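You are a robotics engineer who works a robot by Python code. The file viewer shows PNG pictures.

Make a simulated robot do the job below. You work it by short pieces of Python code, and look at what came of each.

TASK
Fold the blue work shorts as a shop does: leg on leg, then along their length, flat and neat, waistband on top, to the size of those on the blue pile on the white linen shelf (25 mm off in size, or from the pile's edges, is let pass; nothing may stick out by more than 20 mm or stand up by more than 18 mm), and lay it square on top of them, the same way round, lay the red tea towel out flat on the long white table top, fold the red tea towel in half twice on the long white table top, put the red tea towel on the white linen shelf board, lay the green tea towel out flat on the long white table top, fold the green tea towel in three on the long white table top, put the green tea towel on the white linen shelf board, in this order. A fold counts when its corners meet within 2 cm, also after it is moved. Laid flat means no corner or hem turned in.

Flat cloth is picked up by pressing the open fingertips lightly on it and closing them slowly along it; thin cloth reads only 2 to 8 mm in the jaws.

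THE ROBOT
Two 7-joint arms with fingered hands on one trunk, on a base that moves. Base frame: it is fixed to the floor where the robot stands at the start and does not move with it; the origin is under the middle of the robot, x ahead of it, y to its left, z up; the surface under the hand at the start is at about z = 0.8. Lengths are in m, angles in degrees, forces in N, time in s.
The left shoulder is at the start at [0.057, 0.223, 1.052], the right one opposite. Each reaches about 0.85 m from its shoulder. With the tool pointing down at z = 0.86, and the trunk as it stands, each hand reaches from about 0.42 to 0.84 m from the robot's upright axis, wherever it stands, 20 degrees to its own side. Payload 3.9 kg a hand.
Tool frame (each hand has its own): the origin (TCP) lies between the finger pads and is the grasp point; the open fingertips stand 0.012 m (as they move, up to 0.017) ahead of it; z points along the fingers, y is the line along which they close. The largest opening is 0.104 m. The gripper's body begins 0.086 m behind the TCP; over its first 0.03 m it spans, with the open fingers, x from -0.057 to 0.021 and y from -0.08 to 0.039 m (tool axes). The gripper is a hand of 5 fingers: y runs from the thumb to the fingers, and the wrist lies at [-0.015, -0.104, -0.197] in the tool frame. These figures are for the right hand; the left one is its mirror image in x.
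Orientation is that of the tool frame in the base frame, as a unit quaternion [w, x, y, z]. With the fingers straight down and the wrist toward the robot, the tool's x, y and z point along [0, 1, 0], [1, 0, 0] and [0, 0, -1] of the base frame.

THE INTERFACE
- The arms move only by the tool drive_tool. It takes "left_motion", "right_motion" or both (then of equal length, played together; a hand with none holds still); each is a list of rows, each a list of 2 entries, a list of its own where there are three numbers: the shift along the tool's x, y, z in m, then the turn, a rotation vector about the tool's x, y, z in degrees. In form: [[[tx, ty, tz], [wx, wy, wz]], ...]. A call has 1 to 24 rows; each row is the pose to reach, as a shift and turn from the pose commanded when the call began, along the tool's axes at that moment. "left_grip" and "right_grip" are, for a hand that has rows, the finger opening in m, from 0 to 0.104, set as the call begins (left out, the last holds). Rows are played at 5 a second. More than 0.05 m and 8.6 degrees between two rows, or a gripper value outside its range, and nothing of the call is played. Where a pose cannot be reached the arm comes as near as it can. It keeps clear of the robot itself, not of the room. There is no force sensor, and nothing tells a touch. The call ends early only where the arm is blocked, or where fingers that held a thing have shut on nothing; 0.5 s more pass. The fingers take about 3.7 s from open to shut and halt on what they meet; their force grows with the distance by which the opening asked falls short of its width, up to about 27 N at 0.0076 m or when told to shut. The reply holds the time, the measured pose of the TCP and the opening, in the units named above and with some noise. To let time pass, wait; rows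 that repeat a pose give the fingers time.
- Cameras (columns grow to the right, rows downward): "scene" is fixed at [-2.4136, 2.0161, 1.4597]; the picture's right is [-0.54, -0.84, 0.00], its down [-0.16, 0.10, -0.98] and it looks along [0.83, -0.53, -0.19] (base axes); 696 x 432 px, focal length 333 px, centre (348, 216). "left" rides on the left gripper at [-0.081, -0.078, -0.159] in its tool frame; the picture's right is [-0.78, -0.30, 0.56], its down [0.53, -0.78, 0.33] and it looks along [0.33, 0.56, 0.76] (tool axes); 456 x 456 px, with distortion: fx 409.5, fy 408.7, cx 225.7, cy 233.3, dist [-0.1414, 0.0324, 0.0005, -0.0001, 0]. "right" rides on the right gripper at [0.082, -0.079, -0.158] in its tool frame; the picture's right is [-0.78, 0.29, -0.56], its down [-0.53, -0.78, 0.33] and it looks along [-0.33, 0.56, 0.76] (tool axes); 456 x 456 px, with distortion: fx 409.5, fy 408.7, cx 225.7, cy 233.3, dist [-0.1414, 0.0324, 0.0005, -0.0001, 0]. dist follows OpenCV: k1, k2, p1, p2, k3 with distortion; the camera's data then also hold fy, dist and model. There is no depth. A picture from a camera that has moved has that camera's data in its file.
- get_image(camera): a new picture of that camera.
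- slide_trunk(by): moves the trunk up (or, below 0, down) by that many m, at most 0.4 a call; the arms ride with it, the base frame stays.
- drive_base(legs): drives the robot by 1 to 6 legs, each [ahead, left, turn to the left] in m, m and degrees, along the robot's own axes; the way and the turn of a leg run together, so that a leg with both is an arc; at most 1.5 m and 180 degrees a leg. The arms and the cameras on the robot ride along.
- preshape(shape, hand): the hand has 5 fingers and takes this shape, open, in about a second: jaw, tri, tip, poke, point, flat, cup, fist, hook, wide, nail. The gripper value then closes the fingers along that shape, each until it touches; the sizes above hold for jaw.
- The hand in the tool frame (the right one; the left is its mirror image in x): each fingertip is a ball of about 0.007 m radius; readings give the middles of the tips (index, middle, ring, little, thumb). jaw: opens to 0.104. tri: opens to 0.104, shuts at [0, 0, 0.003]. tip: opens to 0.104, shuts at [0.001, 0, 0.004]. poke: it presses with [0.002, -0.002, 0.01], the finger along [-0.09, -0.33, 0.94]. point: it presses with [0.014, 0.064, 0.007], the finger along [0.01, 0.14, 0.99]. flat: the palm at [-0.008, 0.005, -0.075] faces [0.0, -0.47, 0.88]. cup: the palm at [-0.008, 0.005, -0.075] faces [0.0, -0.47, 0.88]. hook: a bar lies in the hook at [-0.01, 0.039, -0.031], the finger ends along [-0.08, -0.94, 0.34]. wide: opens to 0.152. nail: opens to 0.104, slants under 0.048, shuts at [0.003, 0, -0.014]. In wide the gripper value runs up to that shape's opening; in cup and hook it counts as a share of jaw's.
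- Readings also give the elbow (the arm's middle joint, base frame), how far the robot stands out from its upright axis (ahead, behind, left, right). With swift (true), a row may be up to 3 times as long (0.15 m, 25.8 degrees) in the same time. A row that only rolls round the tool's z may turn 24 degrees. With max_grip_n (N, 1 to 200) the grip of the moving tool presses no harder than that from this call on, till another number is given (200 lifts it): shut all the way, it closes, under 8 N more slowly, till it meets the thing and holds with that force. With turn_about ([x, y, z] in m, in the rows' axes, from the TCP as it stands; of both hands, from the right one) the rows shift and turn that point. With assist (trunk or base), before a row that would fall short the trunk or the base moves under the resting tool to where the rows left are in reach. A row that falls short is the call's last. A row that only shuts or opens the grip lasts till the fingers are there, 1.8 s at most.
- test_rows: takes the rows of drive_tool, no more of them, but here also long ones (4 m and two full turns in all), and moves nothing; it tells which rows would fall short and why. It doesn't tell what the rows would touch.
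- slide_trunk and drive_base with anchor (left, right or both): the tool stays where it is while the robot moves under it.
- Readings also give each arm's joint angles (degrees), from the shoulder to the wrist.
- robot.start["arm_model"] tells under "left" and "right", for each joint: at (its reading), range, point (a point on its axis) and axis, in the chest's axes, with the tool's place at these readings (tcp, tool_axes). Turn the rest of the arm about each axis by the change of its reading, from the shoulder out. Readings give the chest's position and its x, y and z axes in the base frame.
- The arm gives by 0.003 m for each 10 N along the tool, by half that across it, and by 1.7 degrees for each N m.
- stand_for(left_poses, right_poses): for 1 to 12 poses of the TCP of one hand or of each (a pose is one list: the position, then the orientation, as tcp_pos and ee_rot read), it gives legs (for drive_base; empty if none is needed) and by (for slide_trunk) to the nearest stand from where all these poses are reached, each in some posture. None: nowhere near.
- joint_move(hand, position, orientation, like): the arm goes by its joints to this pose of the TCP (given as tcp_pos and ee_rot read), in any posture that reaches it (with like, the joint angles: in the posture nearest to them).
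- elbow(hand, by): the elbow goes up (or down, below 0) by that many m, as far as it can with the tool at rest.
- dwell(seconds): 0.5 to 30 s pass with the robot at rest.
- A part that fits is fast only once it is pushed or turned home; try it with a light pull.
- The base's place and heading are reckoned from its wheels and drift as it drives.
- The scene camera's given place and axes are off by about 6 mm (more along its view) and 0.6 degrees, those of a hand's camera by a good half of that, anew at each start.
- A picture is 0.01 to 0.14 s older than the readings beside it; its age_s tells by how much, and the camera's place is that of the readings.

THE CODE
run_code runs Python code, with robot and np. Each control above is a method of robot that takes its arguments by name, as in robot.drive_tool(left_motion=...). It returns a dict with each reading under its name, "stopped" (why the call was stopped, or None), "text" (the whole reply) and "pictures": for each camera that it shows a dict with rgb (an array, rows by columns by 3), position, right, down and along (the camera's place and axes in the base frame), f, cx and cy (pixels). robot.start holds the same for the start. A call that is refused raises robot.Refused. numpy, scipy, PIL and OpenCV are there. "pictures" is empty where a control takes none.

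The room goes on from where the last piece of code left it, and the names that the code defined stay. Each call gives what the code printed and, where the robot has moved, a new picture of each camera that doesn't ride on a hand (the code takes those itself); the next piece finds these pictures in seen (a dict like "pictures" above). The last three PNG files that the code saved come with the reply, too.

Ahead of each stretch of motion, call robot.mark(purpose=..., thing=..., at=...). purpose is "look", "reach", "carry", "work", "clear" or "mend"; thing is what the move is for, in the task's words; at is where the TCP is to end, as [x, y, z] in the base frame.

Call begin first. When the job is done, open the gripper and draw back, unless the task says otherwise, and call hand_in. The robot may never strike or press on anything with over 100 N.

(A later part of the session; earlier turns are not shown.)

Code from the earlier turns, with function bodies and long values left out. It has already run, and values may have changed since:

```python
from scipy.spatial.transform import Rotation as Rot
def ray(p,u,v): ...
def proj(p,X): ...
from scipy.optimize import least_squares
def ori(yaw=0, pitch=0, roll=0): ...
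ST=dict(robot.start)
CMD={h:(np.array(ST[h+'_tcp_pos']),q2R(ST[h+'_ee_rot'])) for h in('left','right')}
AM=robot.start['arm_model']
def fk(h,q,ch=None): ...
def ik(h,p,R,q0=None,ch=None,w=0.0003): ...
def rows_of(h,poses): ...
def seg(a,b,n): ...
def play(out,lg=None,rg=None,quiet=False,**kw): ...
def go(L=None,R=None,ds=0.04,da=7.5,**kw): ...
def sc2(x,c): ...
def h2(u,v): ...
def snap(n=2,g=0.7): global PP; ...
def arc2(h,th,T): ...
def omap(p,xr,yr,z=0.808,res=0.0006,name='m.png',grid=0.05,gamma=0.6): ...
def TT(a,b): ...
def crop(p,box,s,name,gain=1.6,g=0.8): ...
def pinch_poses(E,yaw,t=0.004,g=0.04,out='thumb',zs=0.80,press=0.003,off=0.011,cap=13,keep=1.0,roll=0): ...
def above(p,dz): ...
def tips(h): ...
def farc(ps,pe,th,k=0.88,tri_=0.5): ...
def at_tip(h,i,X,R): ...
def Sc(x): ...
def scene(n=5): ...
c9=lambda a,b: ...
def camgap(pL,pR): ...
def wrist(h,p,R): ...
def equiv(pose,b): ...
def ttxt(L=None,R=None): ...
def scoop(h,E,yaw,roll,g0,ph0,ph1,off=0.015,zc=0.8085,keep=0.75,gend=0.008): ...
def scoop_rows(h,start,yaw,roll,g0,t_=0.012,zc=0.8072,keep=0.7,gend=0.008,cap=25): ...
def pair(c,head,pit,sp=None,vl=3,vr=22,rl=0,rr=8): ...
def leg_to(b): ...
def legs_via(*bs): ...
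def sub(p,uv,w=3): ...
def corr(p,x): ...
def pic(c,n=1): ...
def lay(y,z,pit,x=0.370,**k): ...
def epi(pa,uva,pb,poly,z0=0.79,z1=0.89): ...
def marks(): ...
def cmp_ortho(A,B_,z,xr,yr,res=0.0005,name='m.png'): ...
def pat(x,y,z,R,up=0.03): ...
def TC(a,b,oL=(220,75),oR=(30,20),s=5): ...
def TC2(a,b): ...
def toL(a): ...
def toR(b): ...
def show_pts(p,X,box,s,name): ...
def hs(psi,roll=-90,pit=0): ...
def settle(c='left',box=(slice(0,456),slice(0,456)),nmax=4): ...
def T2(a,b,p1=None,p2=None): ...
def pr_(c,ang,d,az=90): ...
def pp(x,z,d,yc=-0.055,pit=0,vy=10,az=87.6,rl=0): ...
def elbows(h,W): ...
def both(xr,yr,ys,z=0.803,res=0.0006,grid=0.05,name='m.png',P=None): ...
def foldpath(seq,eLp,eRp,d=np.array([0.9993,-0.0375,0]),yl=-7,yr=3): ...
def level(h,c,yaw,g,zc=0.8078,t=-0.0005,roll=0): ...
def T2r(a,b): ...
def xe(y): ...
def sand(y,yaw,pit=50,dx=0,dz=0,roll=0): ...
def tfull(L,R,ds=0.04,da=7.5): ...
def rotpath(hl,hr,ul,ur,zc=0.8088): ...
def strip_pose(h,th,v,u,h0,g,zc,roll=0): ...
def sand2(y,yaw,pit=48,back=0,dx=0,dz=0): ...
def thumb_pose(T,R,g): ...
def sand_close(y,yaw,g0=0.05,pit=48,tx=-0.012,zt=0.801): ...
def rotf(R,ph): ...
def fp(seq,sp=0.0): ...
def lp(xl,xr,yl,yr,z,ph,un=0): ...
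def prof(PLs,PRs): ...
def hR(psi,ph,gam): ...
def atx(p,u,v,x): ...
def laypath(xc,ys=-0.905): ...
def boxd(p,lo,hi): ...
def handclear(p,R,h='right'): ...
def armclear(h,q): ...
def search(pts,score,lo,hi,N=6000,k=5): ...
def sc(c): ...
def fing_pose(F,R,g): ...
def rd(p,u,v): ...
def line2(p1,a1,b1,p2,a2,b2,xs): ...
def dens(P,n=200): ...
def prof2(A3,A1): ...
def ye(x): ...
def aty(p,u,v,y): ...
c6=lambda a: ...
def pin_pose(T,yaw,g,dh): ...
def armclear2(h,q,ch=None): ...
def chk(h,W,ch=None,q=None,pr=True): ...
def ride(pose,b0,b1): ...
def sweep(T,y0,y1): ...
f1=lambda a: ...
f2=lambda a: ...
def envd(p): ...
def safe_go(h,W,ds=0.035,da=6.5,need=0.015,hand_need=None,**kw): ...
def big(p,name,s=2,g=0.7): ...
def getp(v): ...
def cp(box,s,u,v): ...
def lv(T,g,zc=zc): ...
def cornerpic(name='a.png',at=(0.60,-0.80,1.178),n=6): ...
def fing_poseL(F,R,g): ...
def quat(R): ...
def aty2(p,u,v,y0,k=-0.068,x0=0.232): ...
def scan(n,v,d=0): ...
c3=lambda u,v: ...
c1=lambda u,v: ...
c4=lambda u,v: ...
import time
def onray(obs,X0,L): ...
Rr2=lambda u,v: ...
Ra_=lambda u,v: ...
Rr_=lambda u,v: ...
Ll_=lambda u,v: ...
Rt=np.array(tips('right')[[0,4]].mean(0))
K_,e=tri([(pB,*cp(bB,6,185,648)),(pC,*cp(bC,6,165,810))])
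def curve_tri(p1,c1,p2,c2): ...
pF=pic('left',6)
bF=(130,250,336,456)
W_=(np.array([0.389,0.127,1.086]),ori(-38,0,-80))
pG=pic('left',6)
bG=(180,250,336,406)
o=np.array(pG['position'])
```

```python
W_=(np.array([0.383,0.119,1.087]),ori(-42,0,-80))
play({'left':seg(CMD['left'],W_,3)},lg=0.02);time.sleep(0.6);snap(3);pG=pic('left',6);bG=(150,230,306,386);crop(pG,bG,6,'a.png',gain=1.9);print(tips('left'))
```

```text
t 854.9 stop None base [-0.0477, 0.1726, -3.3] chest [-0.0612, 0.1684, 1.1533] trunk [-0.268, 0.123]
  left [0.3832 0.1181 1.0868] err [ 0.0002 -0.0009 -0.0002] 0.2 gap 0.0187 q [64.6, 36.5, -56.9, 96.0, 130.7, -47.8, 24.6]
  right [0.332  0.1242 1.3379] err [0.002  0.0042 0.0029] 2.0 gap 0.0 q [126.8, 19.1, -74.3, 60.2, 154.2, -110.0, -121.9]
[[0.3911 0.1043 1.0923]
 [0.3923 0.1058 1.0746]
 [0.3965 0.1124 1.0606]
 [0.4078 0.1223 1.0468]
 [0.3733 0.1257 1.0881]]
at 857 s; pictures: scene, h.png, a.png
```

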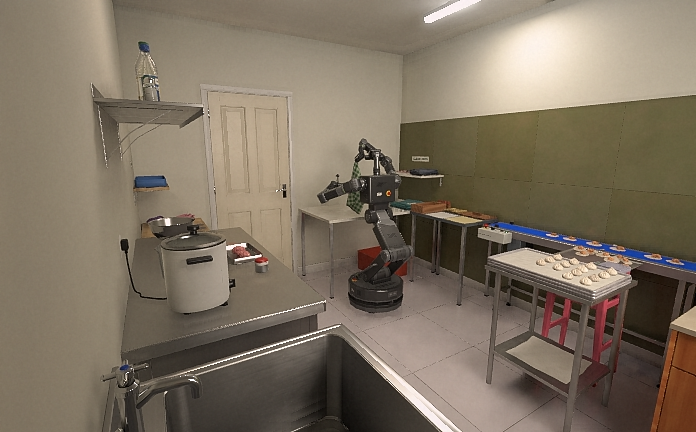

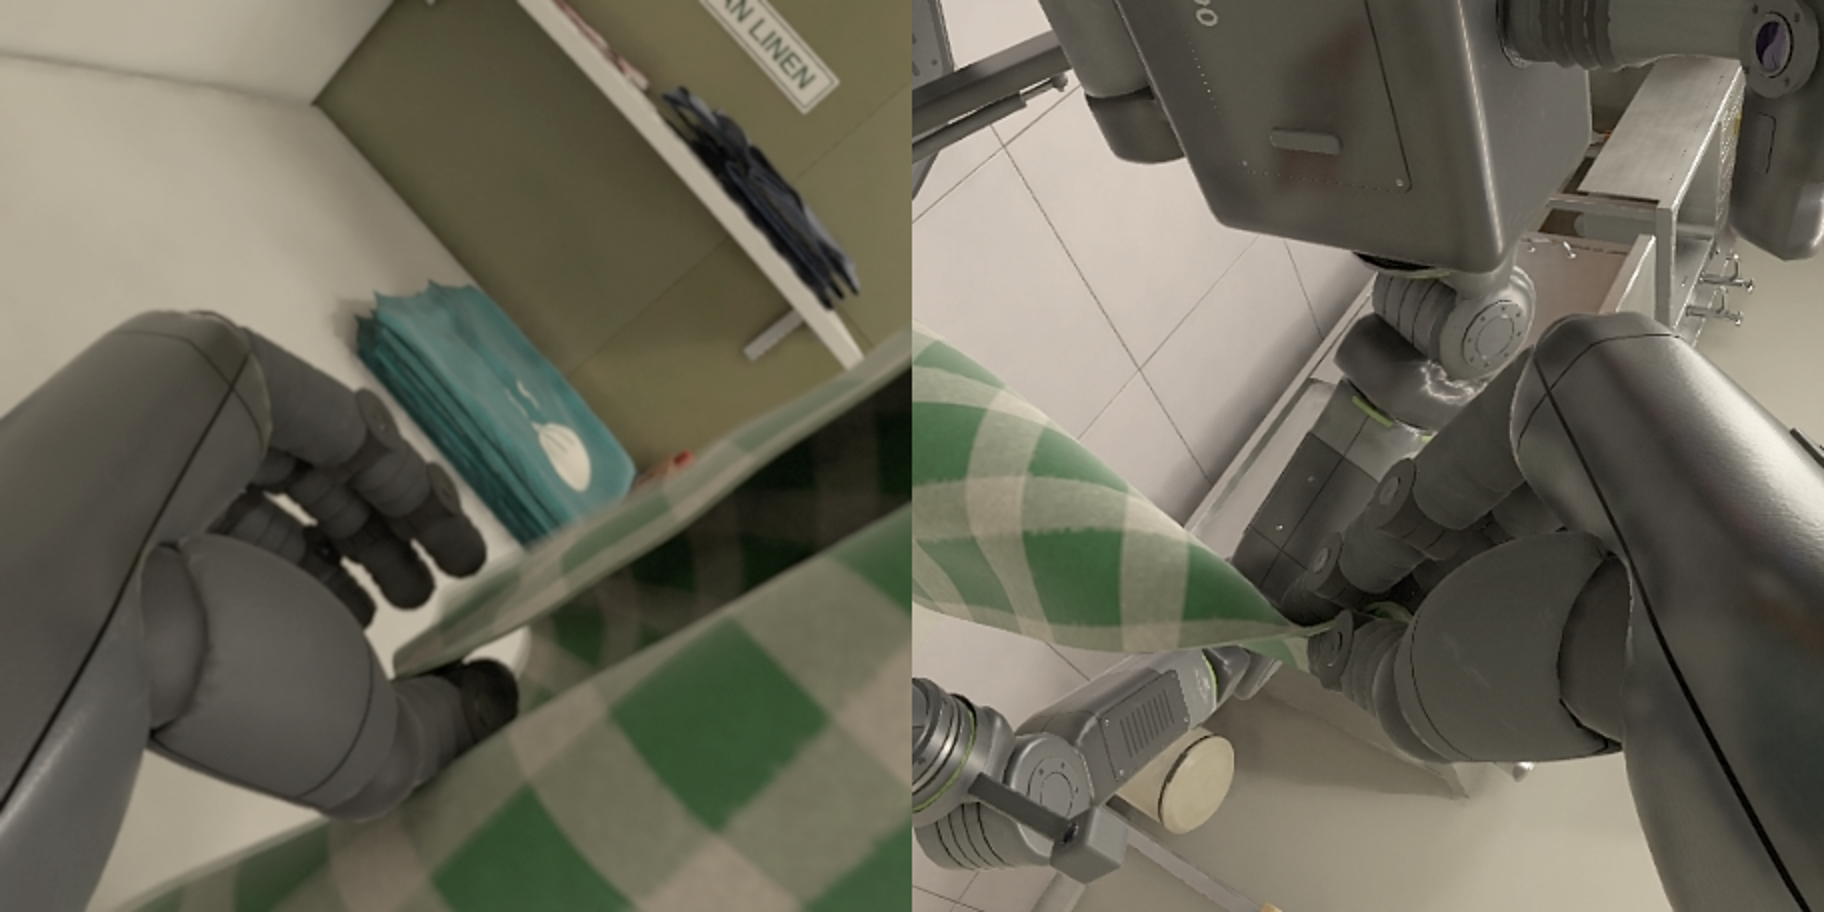

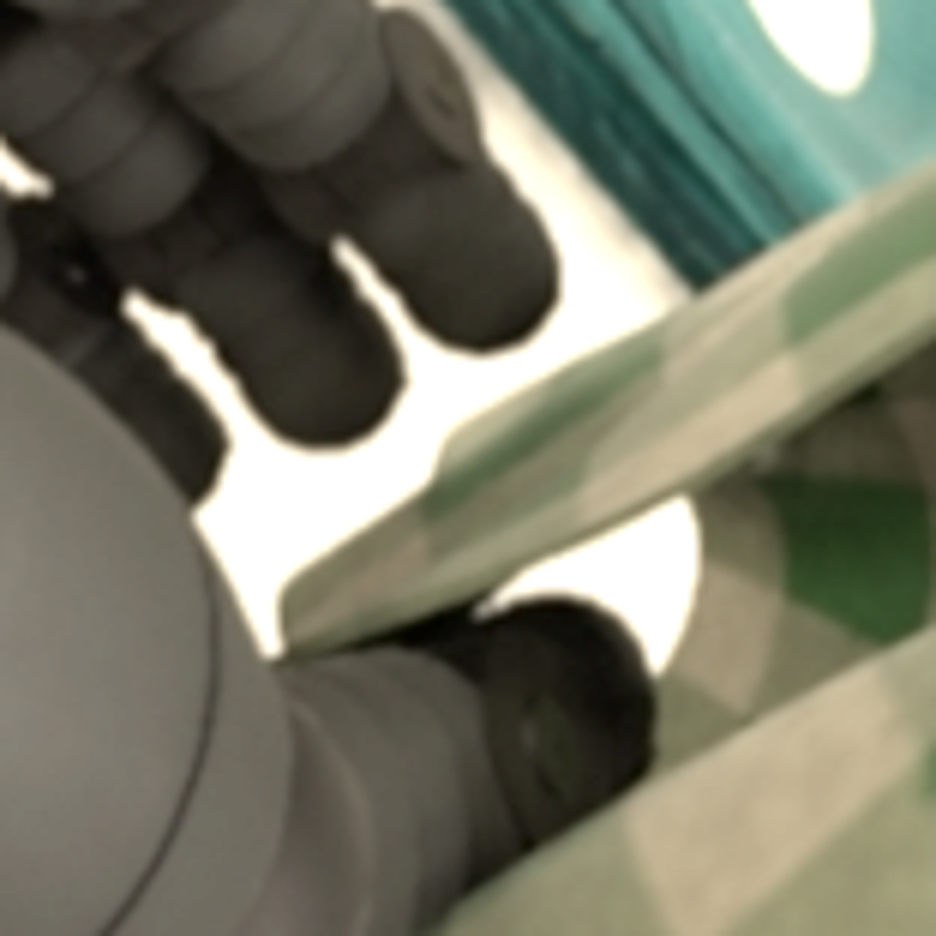

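```python
o=np.array(pG['position']);pL=np.array(ST['left_tcp_pos']) if 'left_tcp_pos' in ST else CMD['left'][0]
for nm,a,z in [('corner',(280,660),1.0707),('h1',(445,615),1.088),('h2',(610,510),1.109),('h3',(815,400),1.127),('lh',(285,590),1.069),('gr',(432,520),1.086)]:
    r_=ray(pG,*cp(bG,6,*a));X=o+r_*(z-o[2])/r_[2];print(nm,X.round(4),'tool',(CMD['left'][1].T@(X-CMD['left'][0])).round(4), np.linalg.norm(X-Rt).round(4))
```

```text
corner [0.3796 0.1299 1.0707] tool [ 0.0171 -0.0098 -0.0029] 0.2684
h1 [0.3761 0.1337 1.088 ] tool [ 0.0001 -0.015  -0.0064] 0.2508
h2 [0.3776 0.1409 1.109 ] tool [-0.0195 -0.0187 -0.0163] 0.2308
h3 [0.3766 0.1438 1.127 ] tool [-0.0369 -0.0213 -0.0208] 0.2132
lh [0.3819 0.1215 1.069 ] tool [ 0.0179 -0.0025  0.002 ] 0.2704
gr [0.3801 0.124  1.086 ] tool [ 0.0013 -0.0056 -0.0016] 0.2534
at 857 s; pictures: none, as the robot has not moved
```

```python
p0,R0=CMD['left'];W_=(p0+R0@np.array([0,-0.002,0.006]),R0)
play({'left':seg(CMD['left'],W_,2)+[W_]*4},lg=0.0,max_grip_n=20);time.sleep(0.3);snap(3);pG=pic('left',6);crop(pG,bG,6,'a.png',gain=1.9)
```

```text
t 858.6 stop None base [-0.0477, 0.1726, -3.3] chest [-0.0612, 0.1683, 1.1533] trunk [-0.268, 0.123]
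  left [0.3781 0.1152 1.0855] err [ 0.0005 -0.0007 -0.0005] 0.2 gap 0.0 q [64.3, 36.7, -57.2, 97.2, 130.1, -46.9, 25.2]
  right [0.3319 0.1241 1.3379] err [0.0019 0.0041 0.0029] 2.0 gap 0.0 q [126.8, 19.1, -74.3, 60.2, 154.2, -110.0, -121.9]
at 860 s; pictures: scene, h.png, a.png
```

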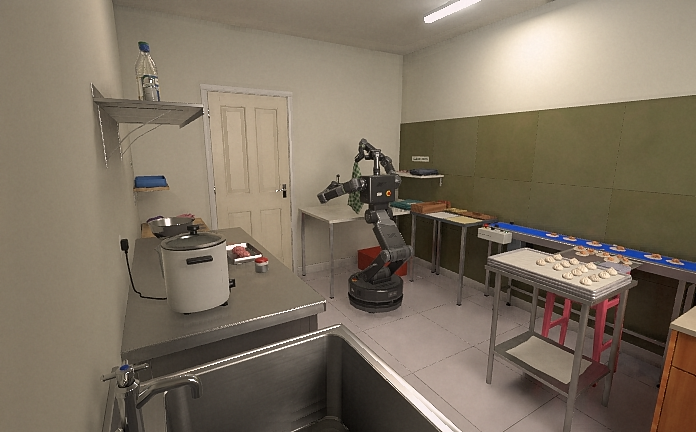

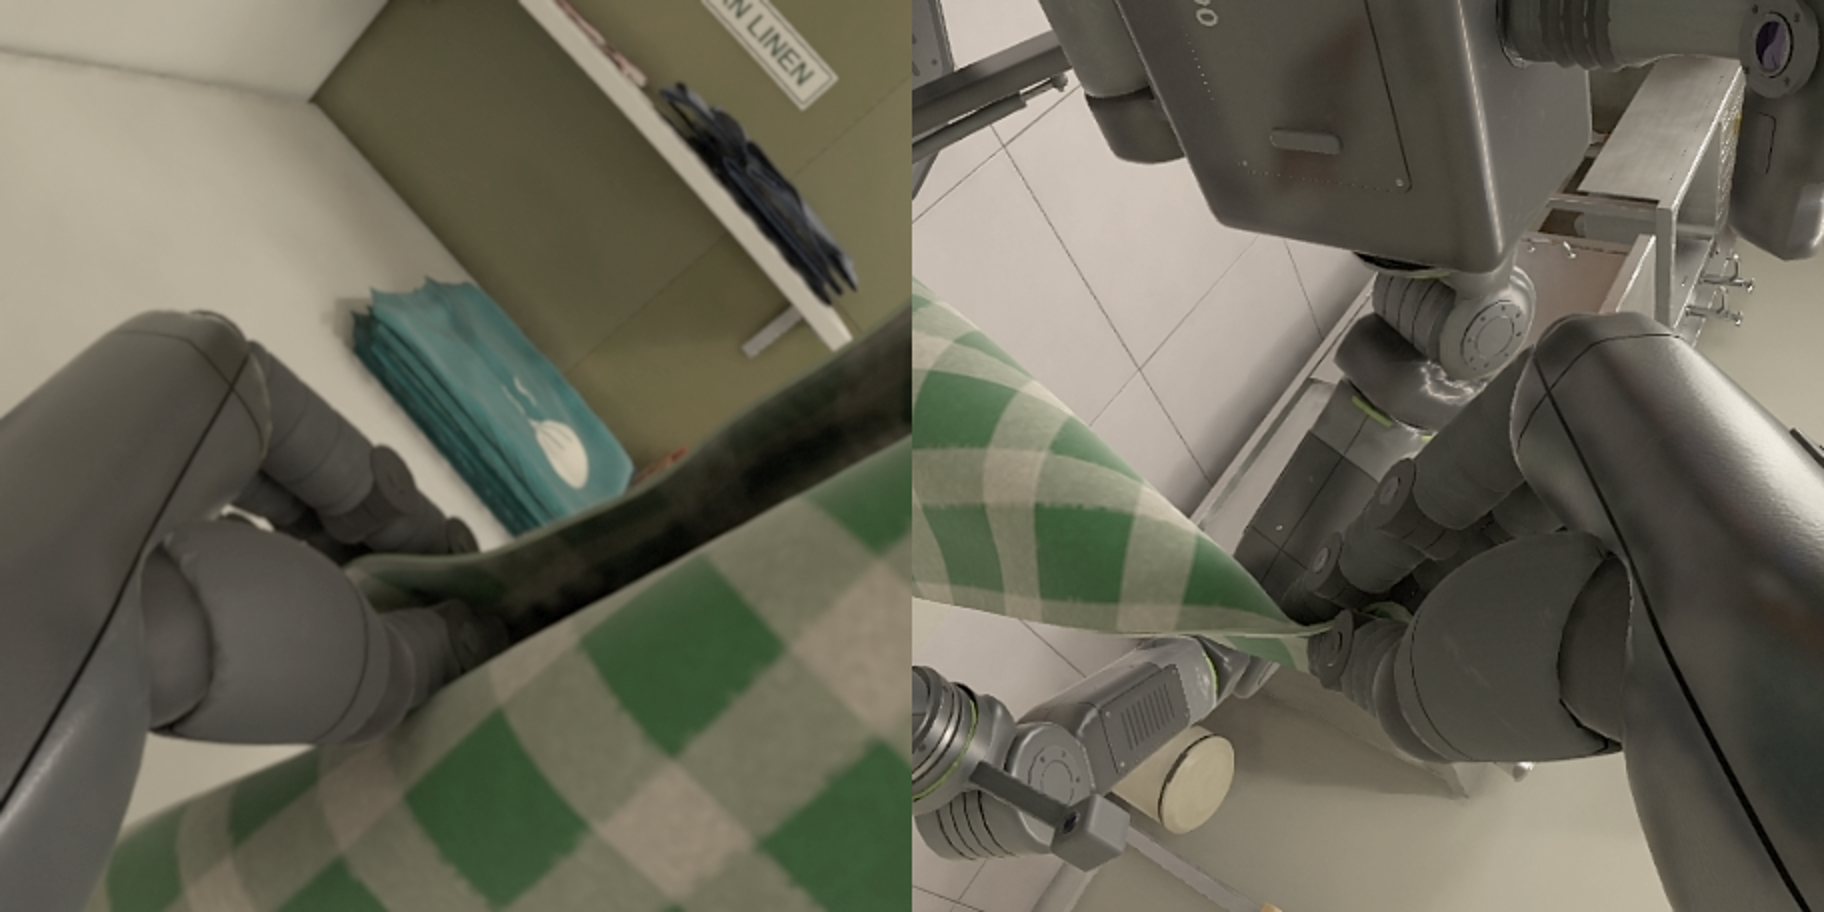

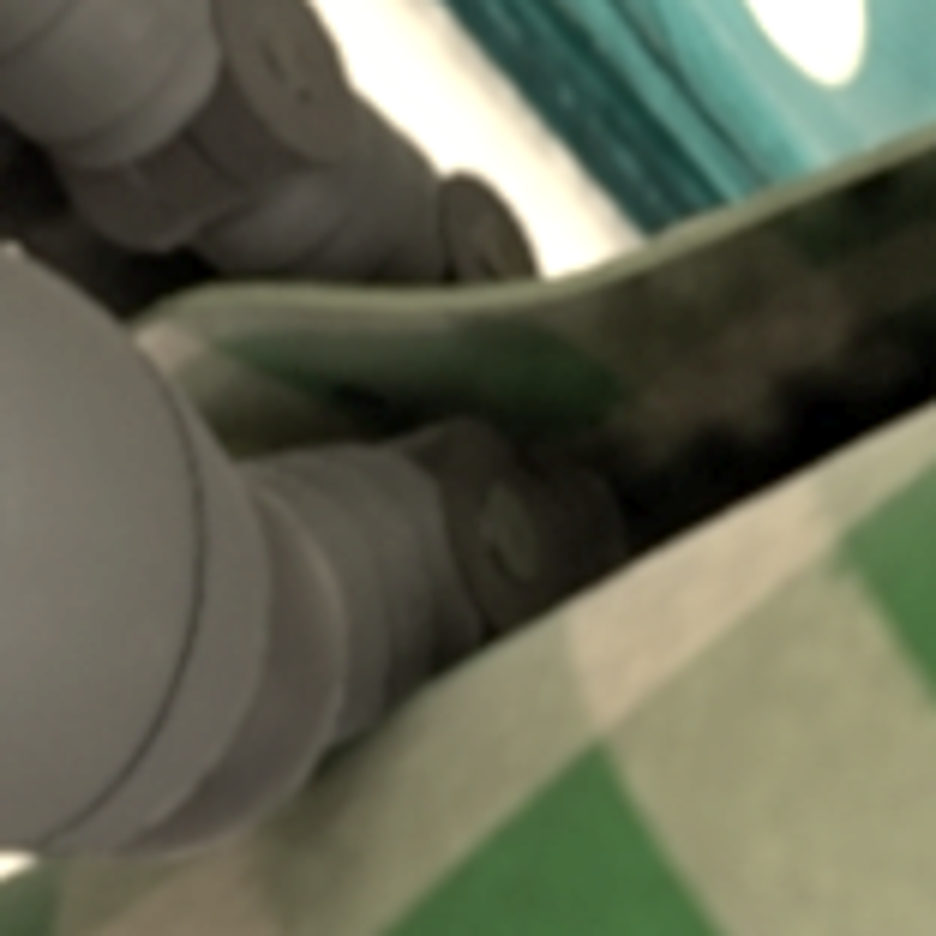

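```python
q0=np.array(ST['right_joint angles'],float);pR0=np.array(CMD['right'][0])
print(np.round(AM['right']['axis'],2))
goalR=(np.array([0.40,0.035,1.32]),ori(5,0,25))
for seed in([110,30,-70,70,-26,100,-124],[110,30,-70,70,154,-100,56],[100,50,-60,70,-50,90,-124]):
    print(ik('right',*goalR,seed))
def flip_path(q0,q1,p0,p1,n=30,sharp=1.0):
    out=[];qa=q0[:4].copy()
    for s in np.linspace(0,1,n+1)[1:]:
        s5=(1-sharp)*s+sharp*(3*s*s-2*s**3)
        w=np.array([q0[4]+(q1[4]-q0[4])*s5,q0[5]+(q1[5]-q0[5])*s,q0[6]+(q1[6]-q0[6])*s])
        pt=p0+(p1-p0)*s;ref=q0[:4]+(q1[:4]-q0[:4])*s
        f=lambda a:np.r_[(fk('right',np.r_[a,w])[0]-pt)*100,(a-ref)*0.002]
        rgq=np.array(AM['right']['range'])[:4]
        qa=least_squares(f,qa,bounds=(rgq[:,0]+3,rgq[:,1]-3)).x
        q=np.r_[qa,w];p,R_,pts=fk('right',q);out.append((q,p,R_,pts))
    return out
q1=np.array(ik('right',*goalR,[110,30,-70,70,-26,100,-124])[0])
FP=flip_path(q0,q1,pR0,goalR[0],20)
for q,p,R_,pts in FP: print(q.round(0),p.round(3),'z',R_[:,2].round(2),'y',R_[:,1].round(2),'elb',pts[3].round(2),'wr',pts[5].round(2))
```

```text
[[ 0.   -1.   -0.  ]
 [ 0.97  0.   -0.25]
 [ 0.24 -0.35  0.91]
 [-0.96  0.06  0.27]
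 [ 0.26  0.58  0.78]
 [ 0.42 -0.79  0.45]
 [ 0.72  0.   -0.69]]
(array([ 129.,   40.,  -75.,   88.,  -75.,   85., -123.]), 0.0, 0.0)
(array([129.,  40., -75.,  88., 105., -85.,  57.]), 0.0, 0.0)
(array([ 121.,   38.,  -63.,   88.,  -82.,   92., -121.]), 0.0, 0.0)
[ 127.   26.  -75.   70.  153. -100. -122.] [0.334 0.116 1.334] z [ 0.32  0.66 -0.68] y [-0.94  0.17 -0.28] elb [ 0.21 -0.2   1.32] wr [ 0.37 -0.02  1.51]
[ 128.   32.  -75.   80.  148.  -90. -122.] [0.337 0.112 1.334] z [ 0.47  0.66 -0.59] y [-0.88  0.27 -0.4 ] elb [ 0.19 -0.23  1.32] wr [ 0.33 -0.04  1.5 ]
[ 129.   38.  -75.   90.  140.  -81. -122.] [0.341 0.107 1.333] z [ 0.63  0.63 -0.46] y [-0.76  0.35 -0.55] elb [ 0.17 -0.26  1.31] wr [ 0.29 -0.04  1.49]
[ 130.   44.  -75.  102.  130.  -71. -122.] [0.344 0.103 1.332] z [ 0.75  0.6  -0.28] y [-0.58  0.4  -0.7 ] elb [ 0.15 -0.28  1.31] wr [ 0.25 -0.05  1.47]
[ 130.   49.  -75.  113.  118.  -61. -122.] [0.348 0.099 1.331] z [ 0.82  0.58 -0.07] y [-0.37  0.43 -0.82] elb [ 0.13 -0.3   1.29] wr [ 0.22 -0.05  1.44]
[ 129.   54.  -76.  122.  105.  -51. -122.] [0.351 0.095 1.331] z [0.81 0.57 0.15] y [-0.15  0.44 -0.89] elb [ 0.12 -0.32  1.28] wr [ 0.2  -0.05  1.4 ]
[ 126.   58.  -79.  129.   90.  -42. -122.] [0.355 0.09  1.33 ] z [0.74 0.58 0.34] y [ 0.06  0.45 -0.89] elb [ 0.11 -0.33  1.26] wr [ 0.19 -0.06  1.36]
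[ 122.   62.  -82.  133.   74.  -32. -122.] [0.358 0.086 1.329] z [0.63 0.59 0.5 ] y [ 0.24  0.46 -0.86] elb [ 0.1  -0.34  1.24] wr [ 0.2  -0.07  1.32]
[ 118.   64.  -85.  134.   57.  -22. -122.] [0.362 0.082 1.328] z [0.49 0.62 0.61] y [ 0.4   0.46 -0.79] elb [ 0.09 -0.35  1.22] wr [ 0.21 -0.08  1.29]
[ 115.   66.  -88.  132.   40.  -12. -122.] [0.365 0.078 1.328] z [0.33 0.67 0.66] y [ 0.54  0.44 -0.71] elb [ 0.09 -0.35  1.21] wr [ 0.23 -0.09  1.27]
[ 113.   66.  -90.  128.   22.   -3. -123.] [0.369 0.073 1.327] z [0.15 0.74 0.65] y [ 0.68  0.4  -0.61] elb [ 0.09 -0.36  1.2 ] wr [ 0.26 -0.11  1.26]
[ 112.   66.  -90.  122.    6.    7. -123.] [0.372 0.069 1.326] z [-0.02  0.83  0.55] y [ 0.81  0.34 -0.48] elb [ 0.09 -0.35  1.2 ] wr [ 0.28 -0.12  1.26]
[ 113.   65.  -90.  116.  -10.   17. -123.] [0.376 0.065 1.325] z [-0.14  0.92  0.36] y [ 0.9   0.27 -0.33] elb [ 0.1  -0.35  1.21] wr [ 0.3  -0.14  1.28]
[ 115.   63.  -88.  110.  -25.   26. -123.] [0.379 0.061 1.325] z [-0.2   0.97  0.1 ] y [ 0.96  0.22 -0.18] elb [ 0.1  -0.35  1.22] wr [ 0.32 -0.15  1.31]
[ 119.   61.  -85.  105.  -39.   36. -123.] [0.383 0.056 1.324] z [-0.19  0.97 -0.18] y [ 0.98  0.18 -0.05] elb [ 0.11 -0.34  1.23] wr [ 0.32 -0.16  1.35]
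[ 122.   58.  -83.  102.  -51.   46. -123.] [0.386 0.052 1.323] z [-0.13  0.9  -0.43] y [0.98 0.17 0.05] elb [ 0.12 -0.33  1.25] wr [ 0.31 -0.15  1.39]
[ 125.   54.  -80.  100.  -61.   56. -123.] [0.39  0.048 1.322] z [-0.06  0.78 -0.63] y [0.98 0.16 0.11] elb [ 0.13 -0.32  1.26] wr [ 0.3  -0.13  1.42]
[ 127.   50.  -78.   97.  -69.   66. -123.] [0.393 0.044 1.322] z [-0.    0.64 -0.77] y [0.98 0.15 0.13] elb [ 0.14 -0.31  1.28] wr [ 0.29 -0.11  1.45]
[ 128.   45.  -77.   94.  -73.   75. -123.] [0.397 0.039 1.321] z [ 0.01  0.51 -0.86] y [0.99 0.13 0.09] elb [ 0.15 -0.29  1.3 ] wr [ 0.29 -0.09  1.47]
[ 129.   40.  -75.   88.  -75.   85. -123.] [0.4   0.035 1.32 ] z [-0.04  0.42 -0.91] y [ 1.    0.09 -0.  ] elb [ 0.16 -0.27  1.31] wr [ 0.31 -0.07  1.49]
at 860 s; pictures: none, as the robot has not moved
```

```python
def flip_path2(q0,q1,p0,p1,n=30,bump=(0,0,0,0),b7=0):
    out=[];qa=q0[:4].copy();rgq=np.array(AM['right']['range'])[:4]
    for s in np.linspace(0,1,n+1)[1:]:
        s5=(3*s*s-2*s**3);b=np.sin(np.pi*s)
        w=np.array([q0[4]+(q1[4]-q0[4])*s5,q0[5]+(q1[5]-q0[5])*s,q0[6]+(q1[6]-q0[6])*s+b7*b])
        pt=p0+(p1-p0)*s;ref=q0[:4]+(q1[:4]-q0[:4])*s+np.array(bump)*b
        f=lambda a:np.r_[(fk('right',np.r_[a,w])[0]-pt)*100,(a-ref)*0.002]
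        qa=least_squares(f,qa,bounds=(rgq[:,0]+3,rgq[:,1]-3)).x
        q=np.r_[qa,w];p,R_,pts=fk('right',q);out.append((q,p,R_,pts))
    return out
pL0,RL0=CMD['left'];off0=pL0-np.array([0.3319,0.1241,1.3379])
def left_at(s,pR):
    th=np.radians(84)*(3*s*s-2*s**3)
    d=np.array([off0[0]*(1-s)+0.06*np.sin(np.pi*min(1,s*1.15))**1*(1-s*0.3),off0[1]*(1-s)+0.25*np.sin(th),-0.25*np.cos(th)])
    d*= (0.256-0.022*min(1,s*4))/np.linalg.norm(d)
    sy=s**2
    return (pR+d,ori(-42+37*sy,0,-80+72*(3*s*s-2*s**3)))
for bump in[(0,0,0,0),(15,0,25,0),(25,0,45,0)]:
    FP=flip_path2(q0,q1,pR0,goalR[0],24,bump)
    Rr=[(p,R_) for q,p,R_,pts in FP];Ll=[left_at((i+1)/24,Rr[i][0]) for i in range(24)]
    t=robot.test_rows(left_motion=rows_of('left',Ll),right_motion=rows_of('right',Rr))['text']
    print(bump,max(R_[2,2] for p,R_ in Rr).round(2),FP[11][0].round(0),FP[11][3][3].round(2),t[:600])
```

```text
(0, 0, 0, 0) 0.66 [ 115.   66.  -88.  132.   40.  -12. -122.] [ 0.09 -0.35  1.21] right hand would fall short: row 20, 21, 22, 23, 24 (row 20: joint 1, 3, 7 at its end (1 is at the shoulder); short by 0.001 m and 13.0 degrees; another posture of the arm reaches the last pose; with assist the robot looks for a place from which the rows are in reach)
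left fingertips at the last pose, as now bent (base frame): [[0.403, 0.259, 1.292], [0.402, 0.275, 1.289], [0.401, 0.294, 1.292], [0.406, 0.311, 1.302], [0.394, 0.266, 1.292]]
right fingertips at the last pose, as now bent (base frame): [[0.401, 0.043, 1.321], [0.402, 0.026, 1.312], [0.4, 0.011, 1.311], [0.403, -0.007, 1.316], [0
(15, 0, 25, 0) 0.68 [ 110.   65.  -83.  132.   40.  -12. -122.] [ 0.1  -0.35  1.2 ] right hand would fall short: row 20, 21, 22, 23, 24 (row 20: joint 3, 7 at its end (1 is at the shoulder); short by 0.001 m and 12.0 degrees; another posture of the arm reaches the last pose; with assist the robot looks for a place from which the rows are in reach)
left fingertips at the last pose, as now bent (base frame): [[0.403, 0.259, 1.292], [0.402, 0.275, 1.289], [0.401, 0.294, 1.292], [0.406, 0.311, 1.302], [0.394, 0.266, 1.292]]
right fingertips at the last pose, as now bent (base frame): [[0.401, 0.043, 1.321], [0.402, 0.026, 1.312], [0.4, 0.011, 1.311], [0.403, -0.007, 1.316], [0.39
(25, 0, 45, 0) 0.7 [ 104.   65.  -78.  132.   40.  -12. -122.] [ 0.1  -0.35  1.19] right hand would fall short: row 20, 21, 22, 23, 24 (row 20: joint 3, 7 at its end (1 is at the shoulder); short by 0.001 m and 11.0 degrees; another posture of the arm reaches the last pose; with assist the robot looks for a place from which the rows are in reach)
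left fingertips at the last pose, as now bent (base frame): [[0.403, 0.259, 1.292], [0.402, 0.275, 1.289], [0.401, 0.294, 1.292], [0.406, 0.311, 1.302], [0.394, 0.266, 1.292]]
right fingertips at the last pose, as now bent (base frame): [[0.401, 0.043, 1.321], [0.402, 0.026, 1.312], [0.4, 0.011, 1.311], [0.403, -0.007, 1.316], [0.39
at 860 s; pictures: scene
```

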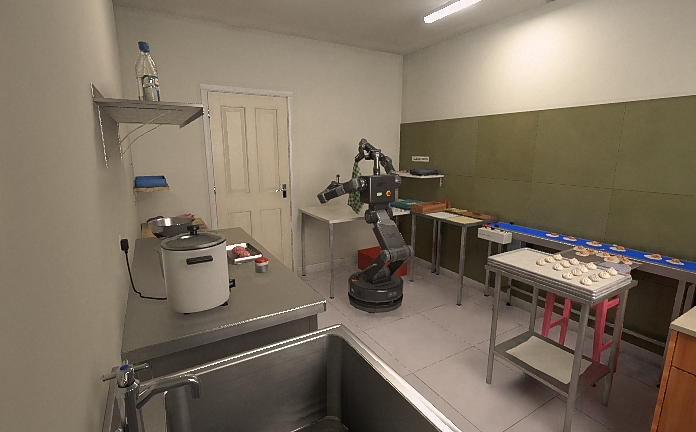

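```python
FP=flip_path2(q0,q1,pR0,goalR[0],24)
rgq=np.array(AM['right']['range'])
def ik_fix(h,p,R,j,val,seed):
    idx=[i for i in range(7) if i!=j];rgq=np.array(AM[h]['range'])
    def f(a):
        q=np.zeros(7);q[idx]=a;q[j]=val;x,B,_=fk(h,q);return np.r_[(x-p)*10,Rot.from_matrix(R.T@B).as_rotvec()*2]
    s=least_squares(f,np.clip(np.array(seed,float)[idx],rgq[idx,0]+.1,rgq[idx,1]-.1),bounds=(rgq[idx,0],rgq[idx,1]));q=np.zeros(7);q[idx]=s.x;q[j]=val
    return q.round(0),np.linalg.norm(s.fun).round(3),fk(h,q)[2][3].round(2)
for i in(16,18,19,21,23):
    print('row',i+1,FP[i][0].round(0))
    for q3 in(-140,-120,-100,-60,-30,0):
        q,e,el=ik_fix('right',FP[i][1],FP[i][2],2,q3,FP[i][0]);print('  ',q,e,el)
```

```text
row 17 [ 116.   63.  -88.  109.  -28.   28. -123.]
   [ 156.   53. -140.  109.   32.   30. -172.] 0.031 [ 0.06 -0.32  1.33]
   [ 141.   60. -120.  109.    7.   26. -152.] 0.0 [ 0.08 -0.34  1.28]
   [ 126.   62. -100.  109.  -16.   26. -133.] 0.0 [ 0.09 -0.35  1.24]
   [  94.   60.  -60.  109.  -50.   35. -106.] 0.0 [ 0.13 -0.34  1.17]
   [ 74.  48. -30. 109. -71.  51. -93.] 0.0 [ 0.17 -0.3   1.09]
   [ 65.  18.   0. 109. -95.  84. -88.] 0.0 [ 0.24 -0.18  1.02]
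row 19 [ 121.   58.  -83.  102.  -49.   44. -123.]
   [ 162.   48. -140.  102.    5.   33. -165.] 0.0 [ 0.05 -0.3   1.36]
   [ 149.   55. -120.  102.  -21.   35. -144.] 0.0 [ 0.07 -0.32  1.31]
   [ 134.   58. -100.  102.  -38.   39. -131.] 0.0 [ 0.1  -0.33  1.27]
   [ 104.   55.  -60.  102.  -62.   53. -115.] 0.0 [ 0.15 -0.33  1.2 ]
   [  85.   43.  -30.  102.  -80.   71. -108.] 0.0 [ 0.2  -0.28  1.13]
   [  77.   15.    0.  102. -103.  102. -109.] 0.0 [ 0.27 -0.16  1.08]
row 20 [ 124.   56.  -81.  100.  -58.   52. -123.]
   [ 165.   45. -140.  100.   -7.   36. -160.] 0.0 [ 0.04 -0.28  1.38]
   [ 152.   52. -120.  100.  -31.   40. -141.] 0.0 [ 0.07 -0.31  1.33]
   [ 138.   55. -100.  100.  -47.   46. -130.] 0.0 [ 0.1  -0.32  1.29]
   [ 109.   52.  -60.  100.  -69.   62. -117.] 0.0 [ 0.15 -0.32  1.22]
   [  90.   39.  -30.  100.  -85.   81. -113.] 0.0 [ 0.21 -0.27  1.15]
   [  82.   12.    0.  100. -110.  111. -117.] 0.0 [ 0.28 -0.14  1.11]
row 22 [ 127.   49.  -78.   96.  -70.   69. -123.]
   [ 170.   38. -140.   96.  -24.   43. -151.] 0.0 [ 0.03 -0.25  1.41]
   [ 157.   45. -120.   96.  -45.   50. -137.] 0.0 [ 0.07 -0.28  1.37]
   [ 143.   49. -100.   96.  -59.   59. -128.] 0.0 [ 0.1  -0.3   1.33]
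   [ 115.   45.  -60.   96.  -79.   78. -120.] 0.0 [ 0.17 -0.29  1.25]
   [  98.   32.  -30.   96.  -97.   99. -120.] 0.0 [ 0.24 -0.24  1.19]
   [  84.   11.    0.  100. -118.  115. -130.] 0.347 [ 0.28 -0.13  1.12]
row 24 [ 129.   40.  -75.   88.  -75.   85. -123.]
   [ 169.   29. -140.   88.  -28.   55. -148.] 0.0 [ 0.04 -0.21  1.43]
   [ 158.   37. -120.   88.  -47.   63. -135.] 0.0 [ 0.08 -0.25  1.39]
   [ 145.   41. -100.   88.  -61.   73. -128.] 0.0 [ 0.12 -0.26  1.35]
   [ 119.   37.  -60.   88.  -84.   94. -121.] 0.0 [ 0.19 -0.25  1.28]
   [ 103.   23.  -30.   88. -105.  115. -123.] 0.0 [ 0.25 -0.19  1.22]
   [  84.   11.    0.   97. -121.  115. -135.] 0.774 [ 0.28 -0.14  1.12]
at 860 s; pictures: none, as the robot has not moved
```

```python
N=46
FP=flip_path2(q0,q1,pR0,goalR[0],N)
Rr=[(p,R_) for q,p,R_,pts in FP];Ll=[left_at((i+1)/N,Rr[i][0]) for i in range(N)]
ang=lambda A,B:np.degrees(np.linalg.norm(Rot.from_matrix(A.T@B).as_rotvec()))
print(max(ang(Rr[i][1],Rr[i+1][1]) for i in range(N-1)),ang(CMD['right'][1],Rr[0][1]),sum(ang(Rr[i][1],Rr[i+1][1]) for i in range(N-1)))
t=robot.test_rows(left_motion=rows_of('left',Ll[:24]),right_motion=rows_of('right',Rr[:24]))['text'];print(t[:200])
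if t.startswith('every'):
    robot.mark(purpose='work',thing='green tea towel',at=[0.40,0.035,1.32])
    play({'left':Ll[:24],'right':Rr[:24]})
    print(FP[23][0].round(0))
    t=robot.test_rows(left_motion=rows_of('left',Ll[24:]),right_motion=rows_of('right',Rr[24:]))['text'];print(t[:300])
    snap(2)
```

```text
7.978269999560057 4.500632532991182 267.71758728571507
every row is in reach
left fingertips at the last pose, as now bent (base frame): [[0.429, 0.222, 1.166], [0.433, 0.234, 1.156], [0.441, 0.25, 1.147], [0.453, 0.265, 1.146], [0.423, 0.232, 1.163]]
rig
t 865.3 stop None base [-0.0477, 0.1726, -3.3] chest [-0.062, 0.1679, 1.1531] trunk [-0.268, 0.123]
  left [0.4302 0.2313 1.1652] err [-0.     -0.001  -0.0003] 0.3 gap 0.0 q [93.3, 47.7, -62.0, 95.8, 111.1, -67.6, 36.0]
  right [0.367  0.0774 1.3292] err [0.0005 0.0017 0.002 ] 2.2 gap 0.0 q [109.0, 65.0, -81.8, 131.6, 41.4, -13.8, -131.6]
[ 114.   66.  -89.  131.   32.   -8. -122.]
every row is in reach
left fingertips at the last pose, as now bent (base frame): [[0.404, 0.259, 1.292], [0.401, 0.275, 1.29], [0.401, 0.294, 1.292], [0.406, 0.311, 1.302], [0.395, 0.266, 1.292]]
right fingertips at the last pose, as now bent (base frame): [[0.402, 0.044, 1.322], [0.403, 0.026, 1.3
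at 867 s; pictures: scene, h.png
```

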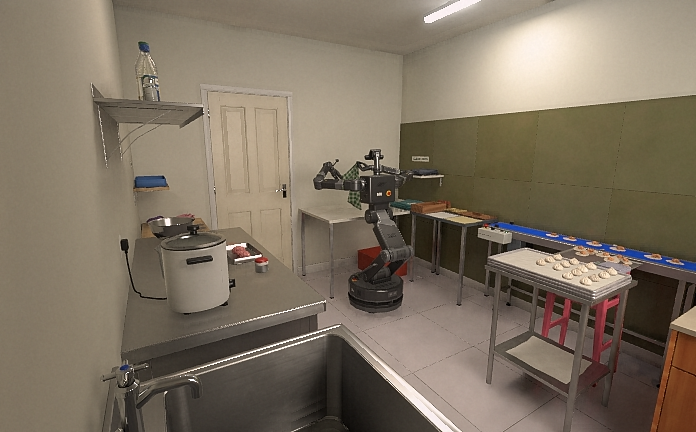

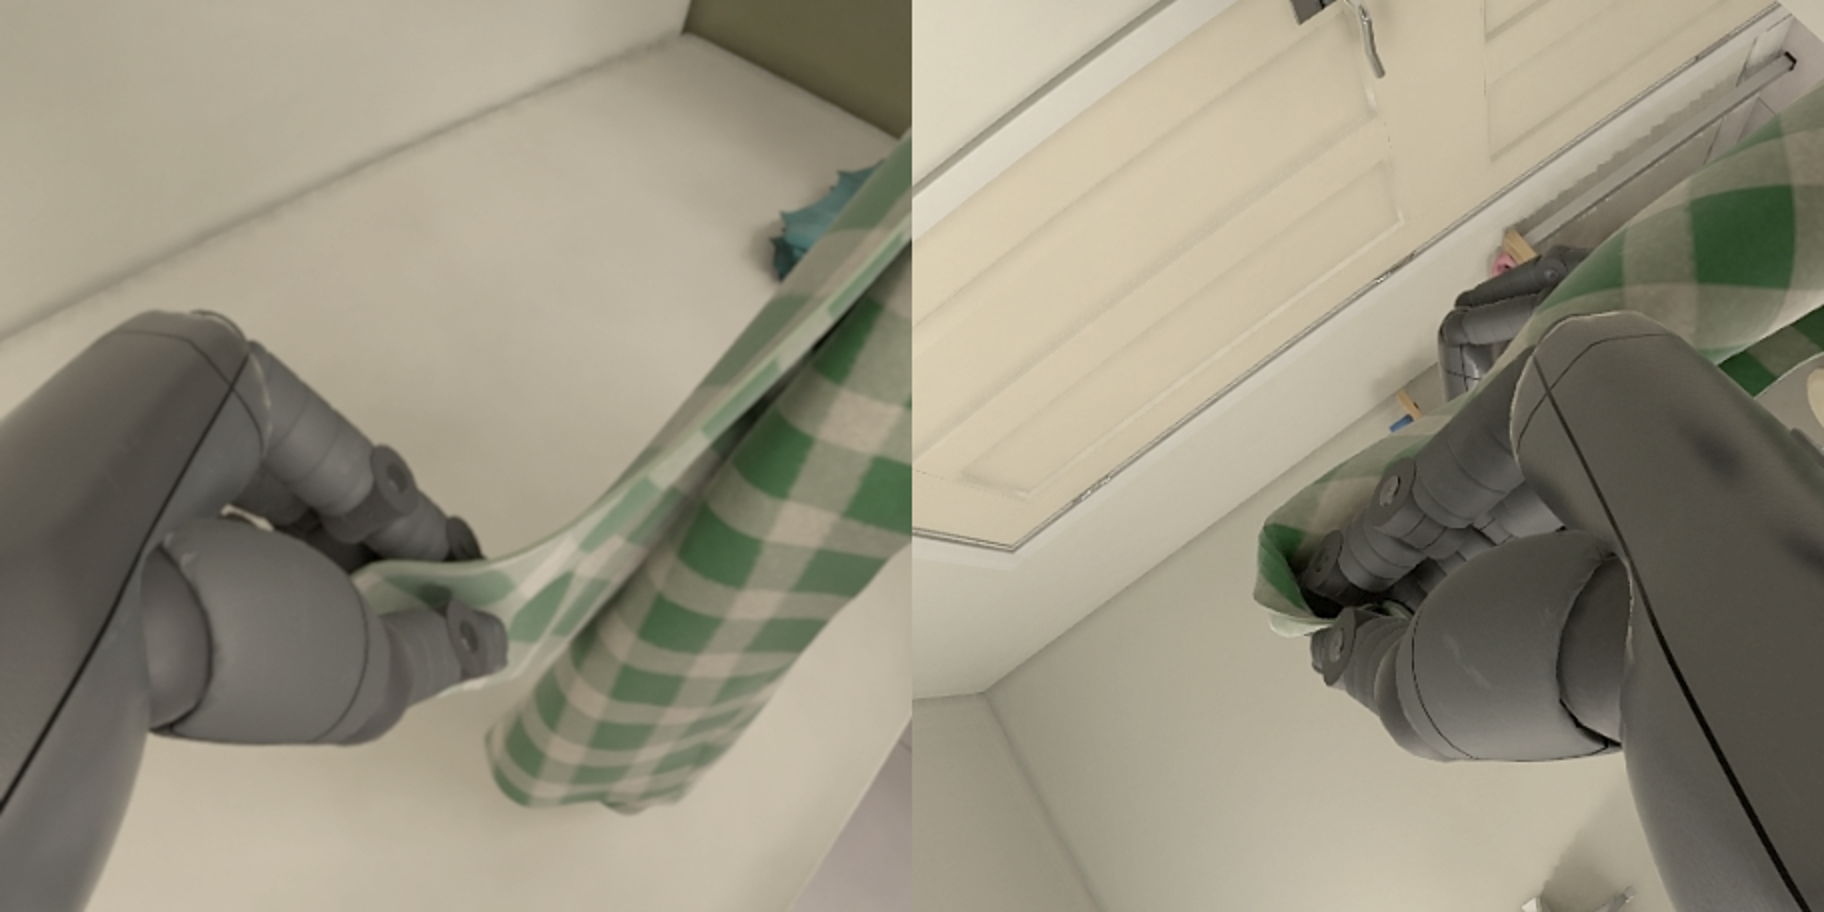

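```python
play({'left':Ll[24:],'right':Rr[24:]})
if ST.get('stopped') is None:
    go([(np.array([0.40,0.287,1.32]),ori(-5,0,-5))],[goalR],ds=0.012)
time.sleep(1.0);snap(3);s=scene(3);u,v=proj(s,np.array([[0.40,0.16,1.1]]))[0];crop(s,(int(u)-60,int(v)-60,int(u)+60,int(v)+60),8,'b.png',gain=1.2)
```

```text
t 871.6 stop None base [-0.0477, 0.1726, -3.3] chest [-0.0619, 0.1681, 1.1534] trunk [-0.268, 0.123]
  left [0.4001 0.2662 1.2954] err [ 0.0001 -0.0015 -0.0001] 0.1 gap 0.0 q [128.2, 36.0, -72.3, 92.9, 93.1, -100.3, 60.9]
  right [0.3989 0.0367 1.3223] err [-0.0011  0.0017  0.0023] 2.2 gap 0.0 q [153.3, 38.4, -111.7, 87.9, -54.3, 68.0, -129.0]
t 872.8 stop None base [-0.0477, 0.1726, -3.3] chest [-0.0624, 0.1679, 1.1535] trunk [-0.268, 0.123]
  left [0.3995 0.2856 1.3197] err [-0.0005 -0.0014 -0.0003] 0.2 gap 0.0 q [130.8, 35.1, -72.2, 88.1, 92.9, -104.2, 55.4]
  right [0.3983 0.0365 1.3225] err [-0.0017  0.0015  0.0025] 2.0 gap 0.0 q [153.3, 38.5, -111.7, 87.9, -54.3, 67.9, -129.0]
at 874 s; pictures: scene, h.png, b.png
```

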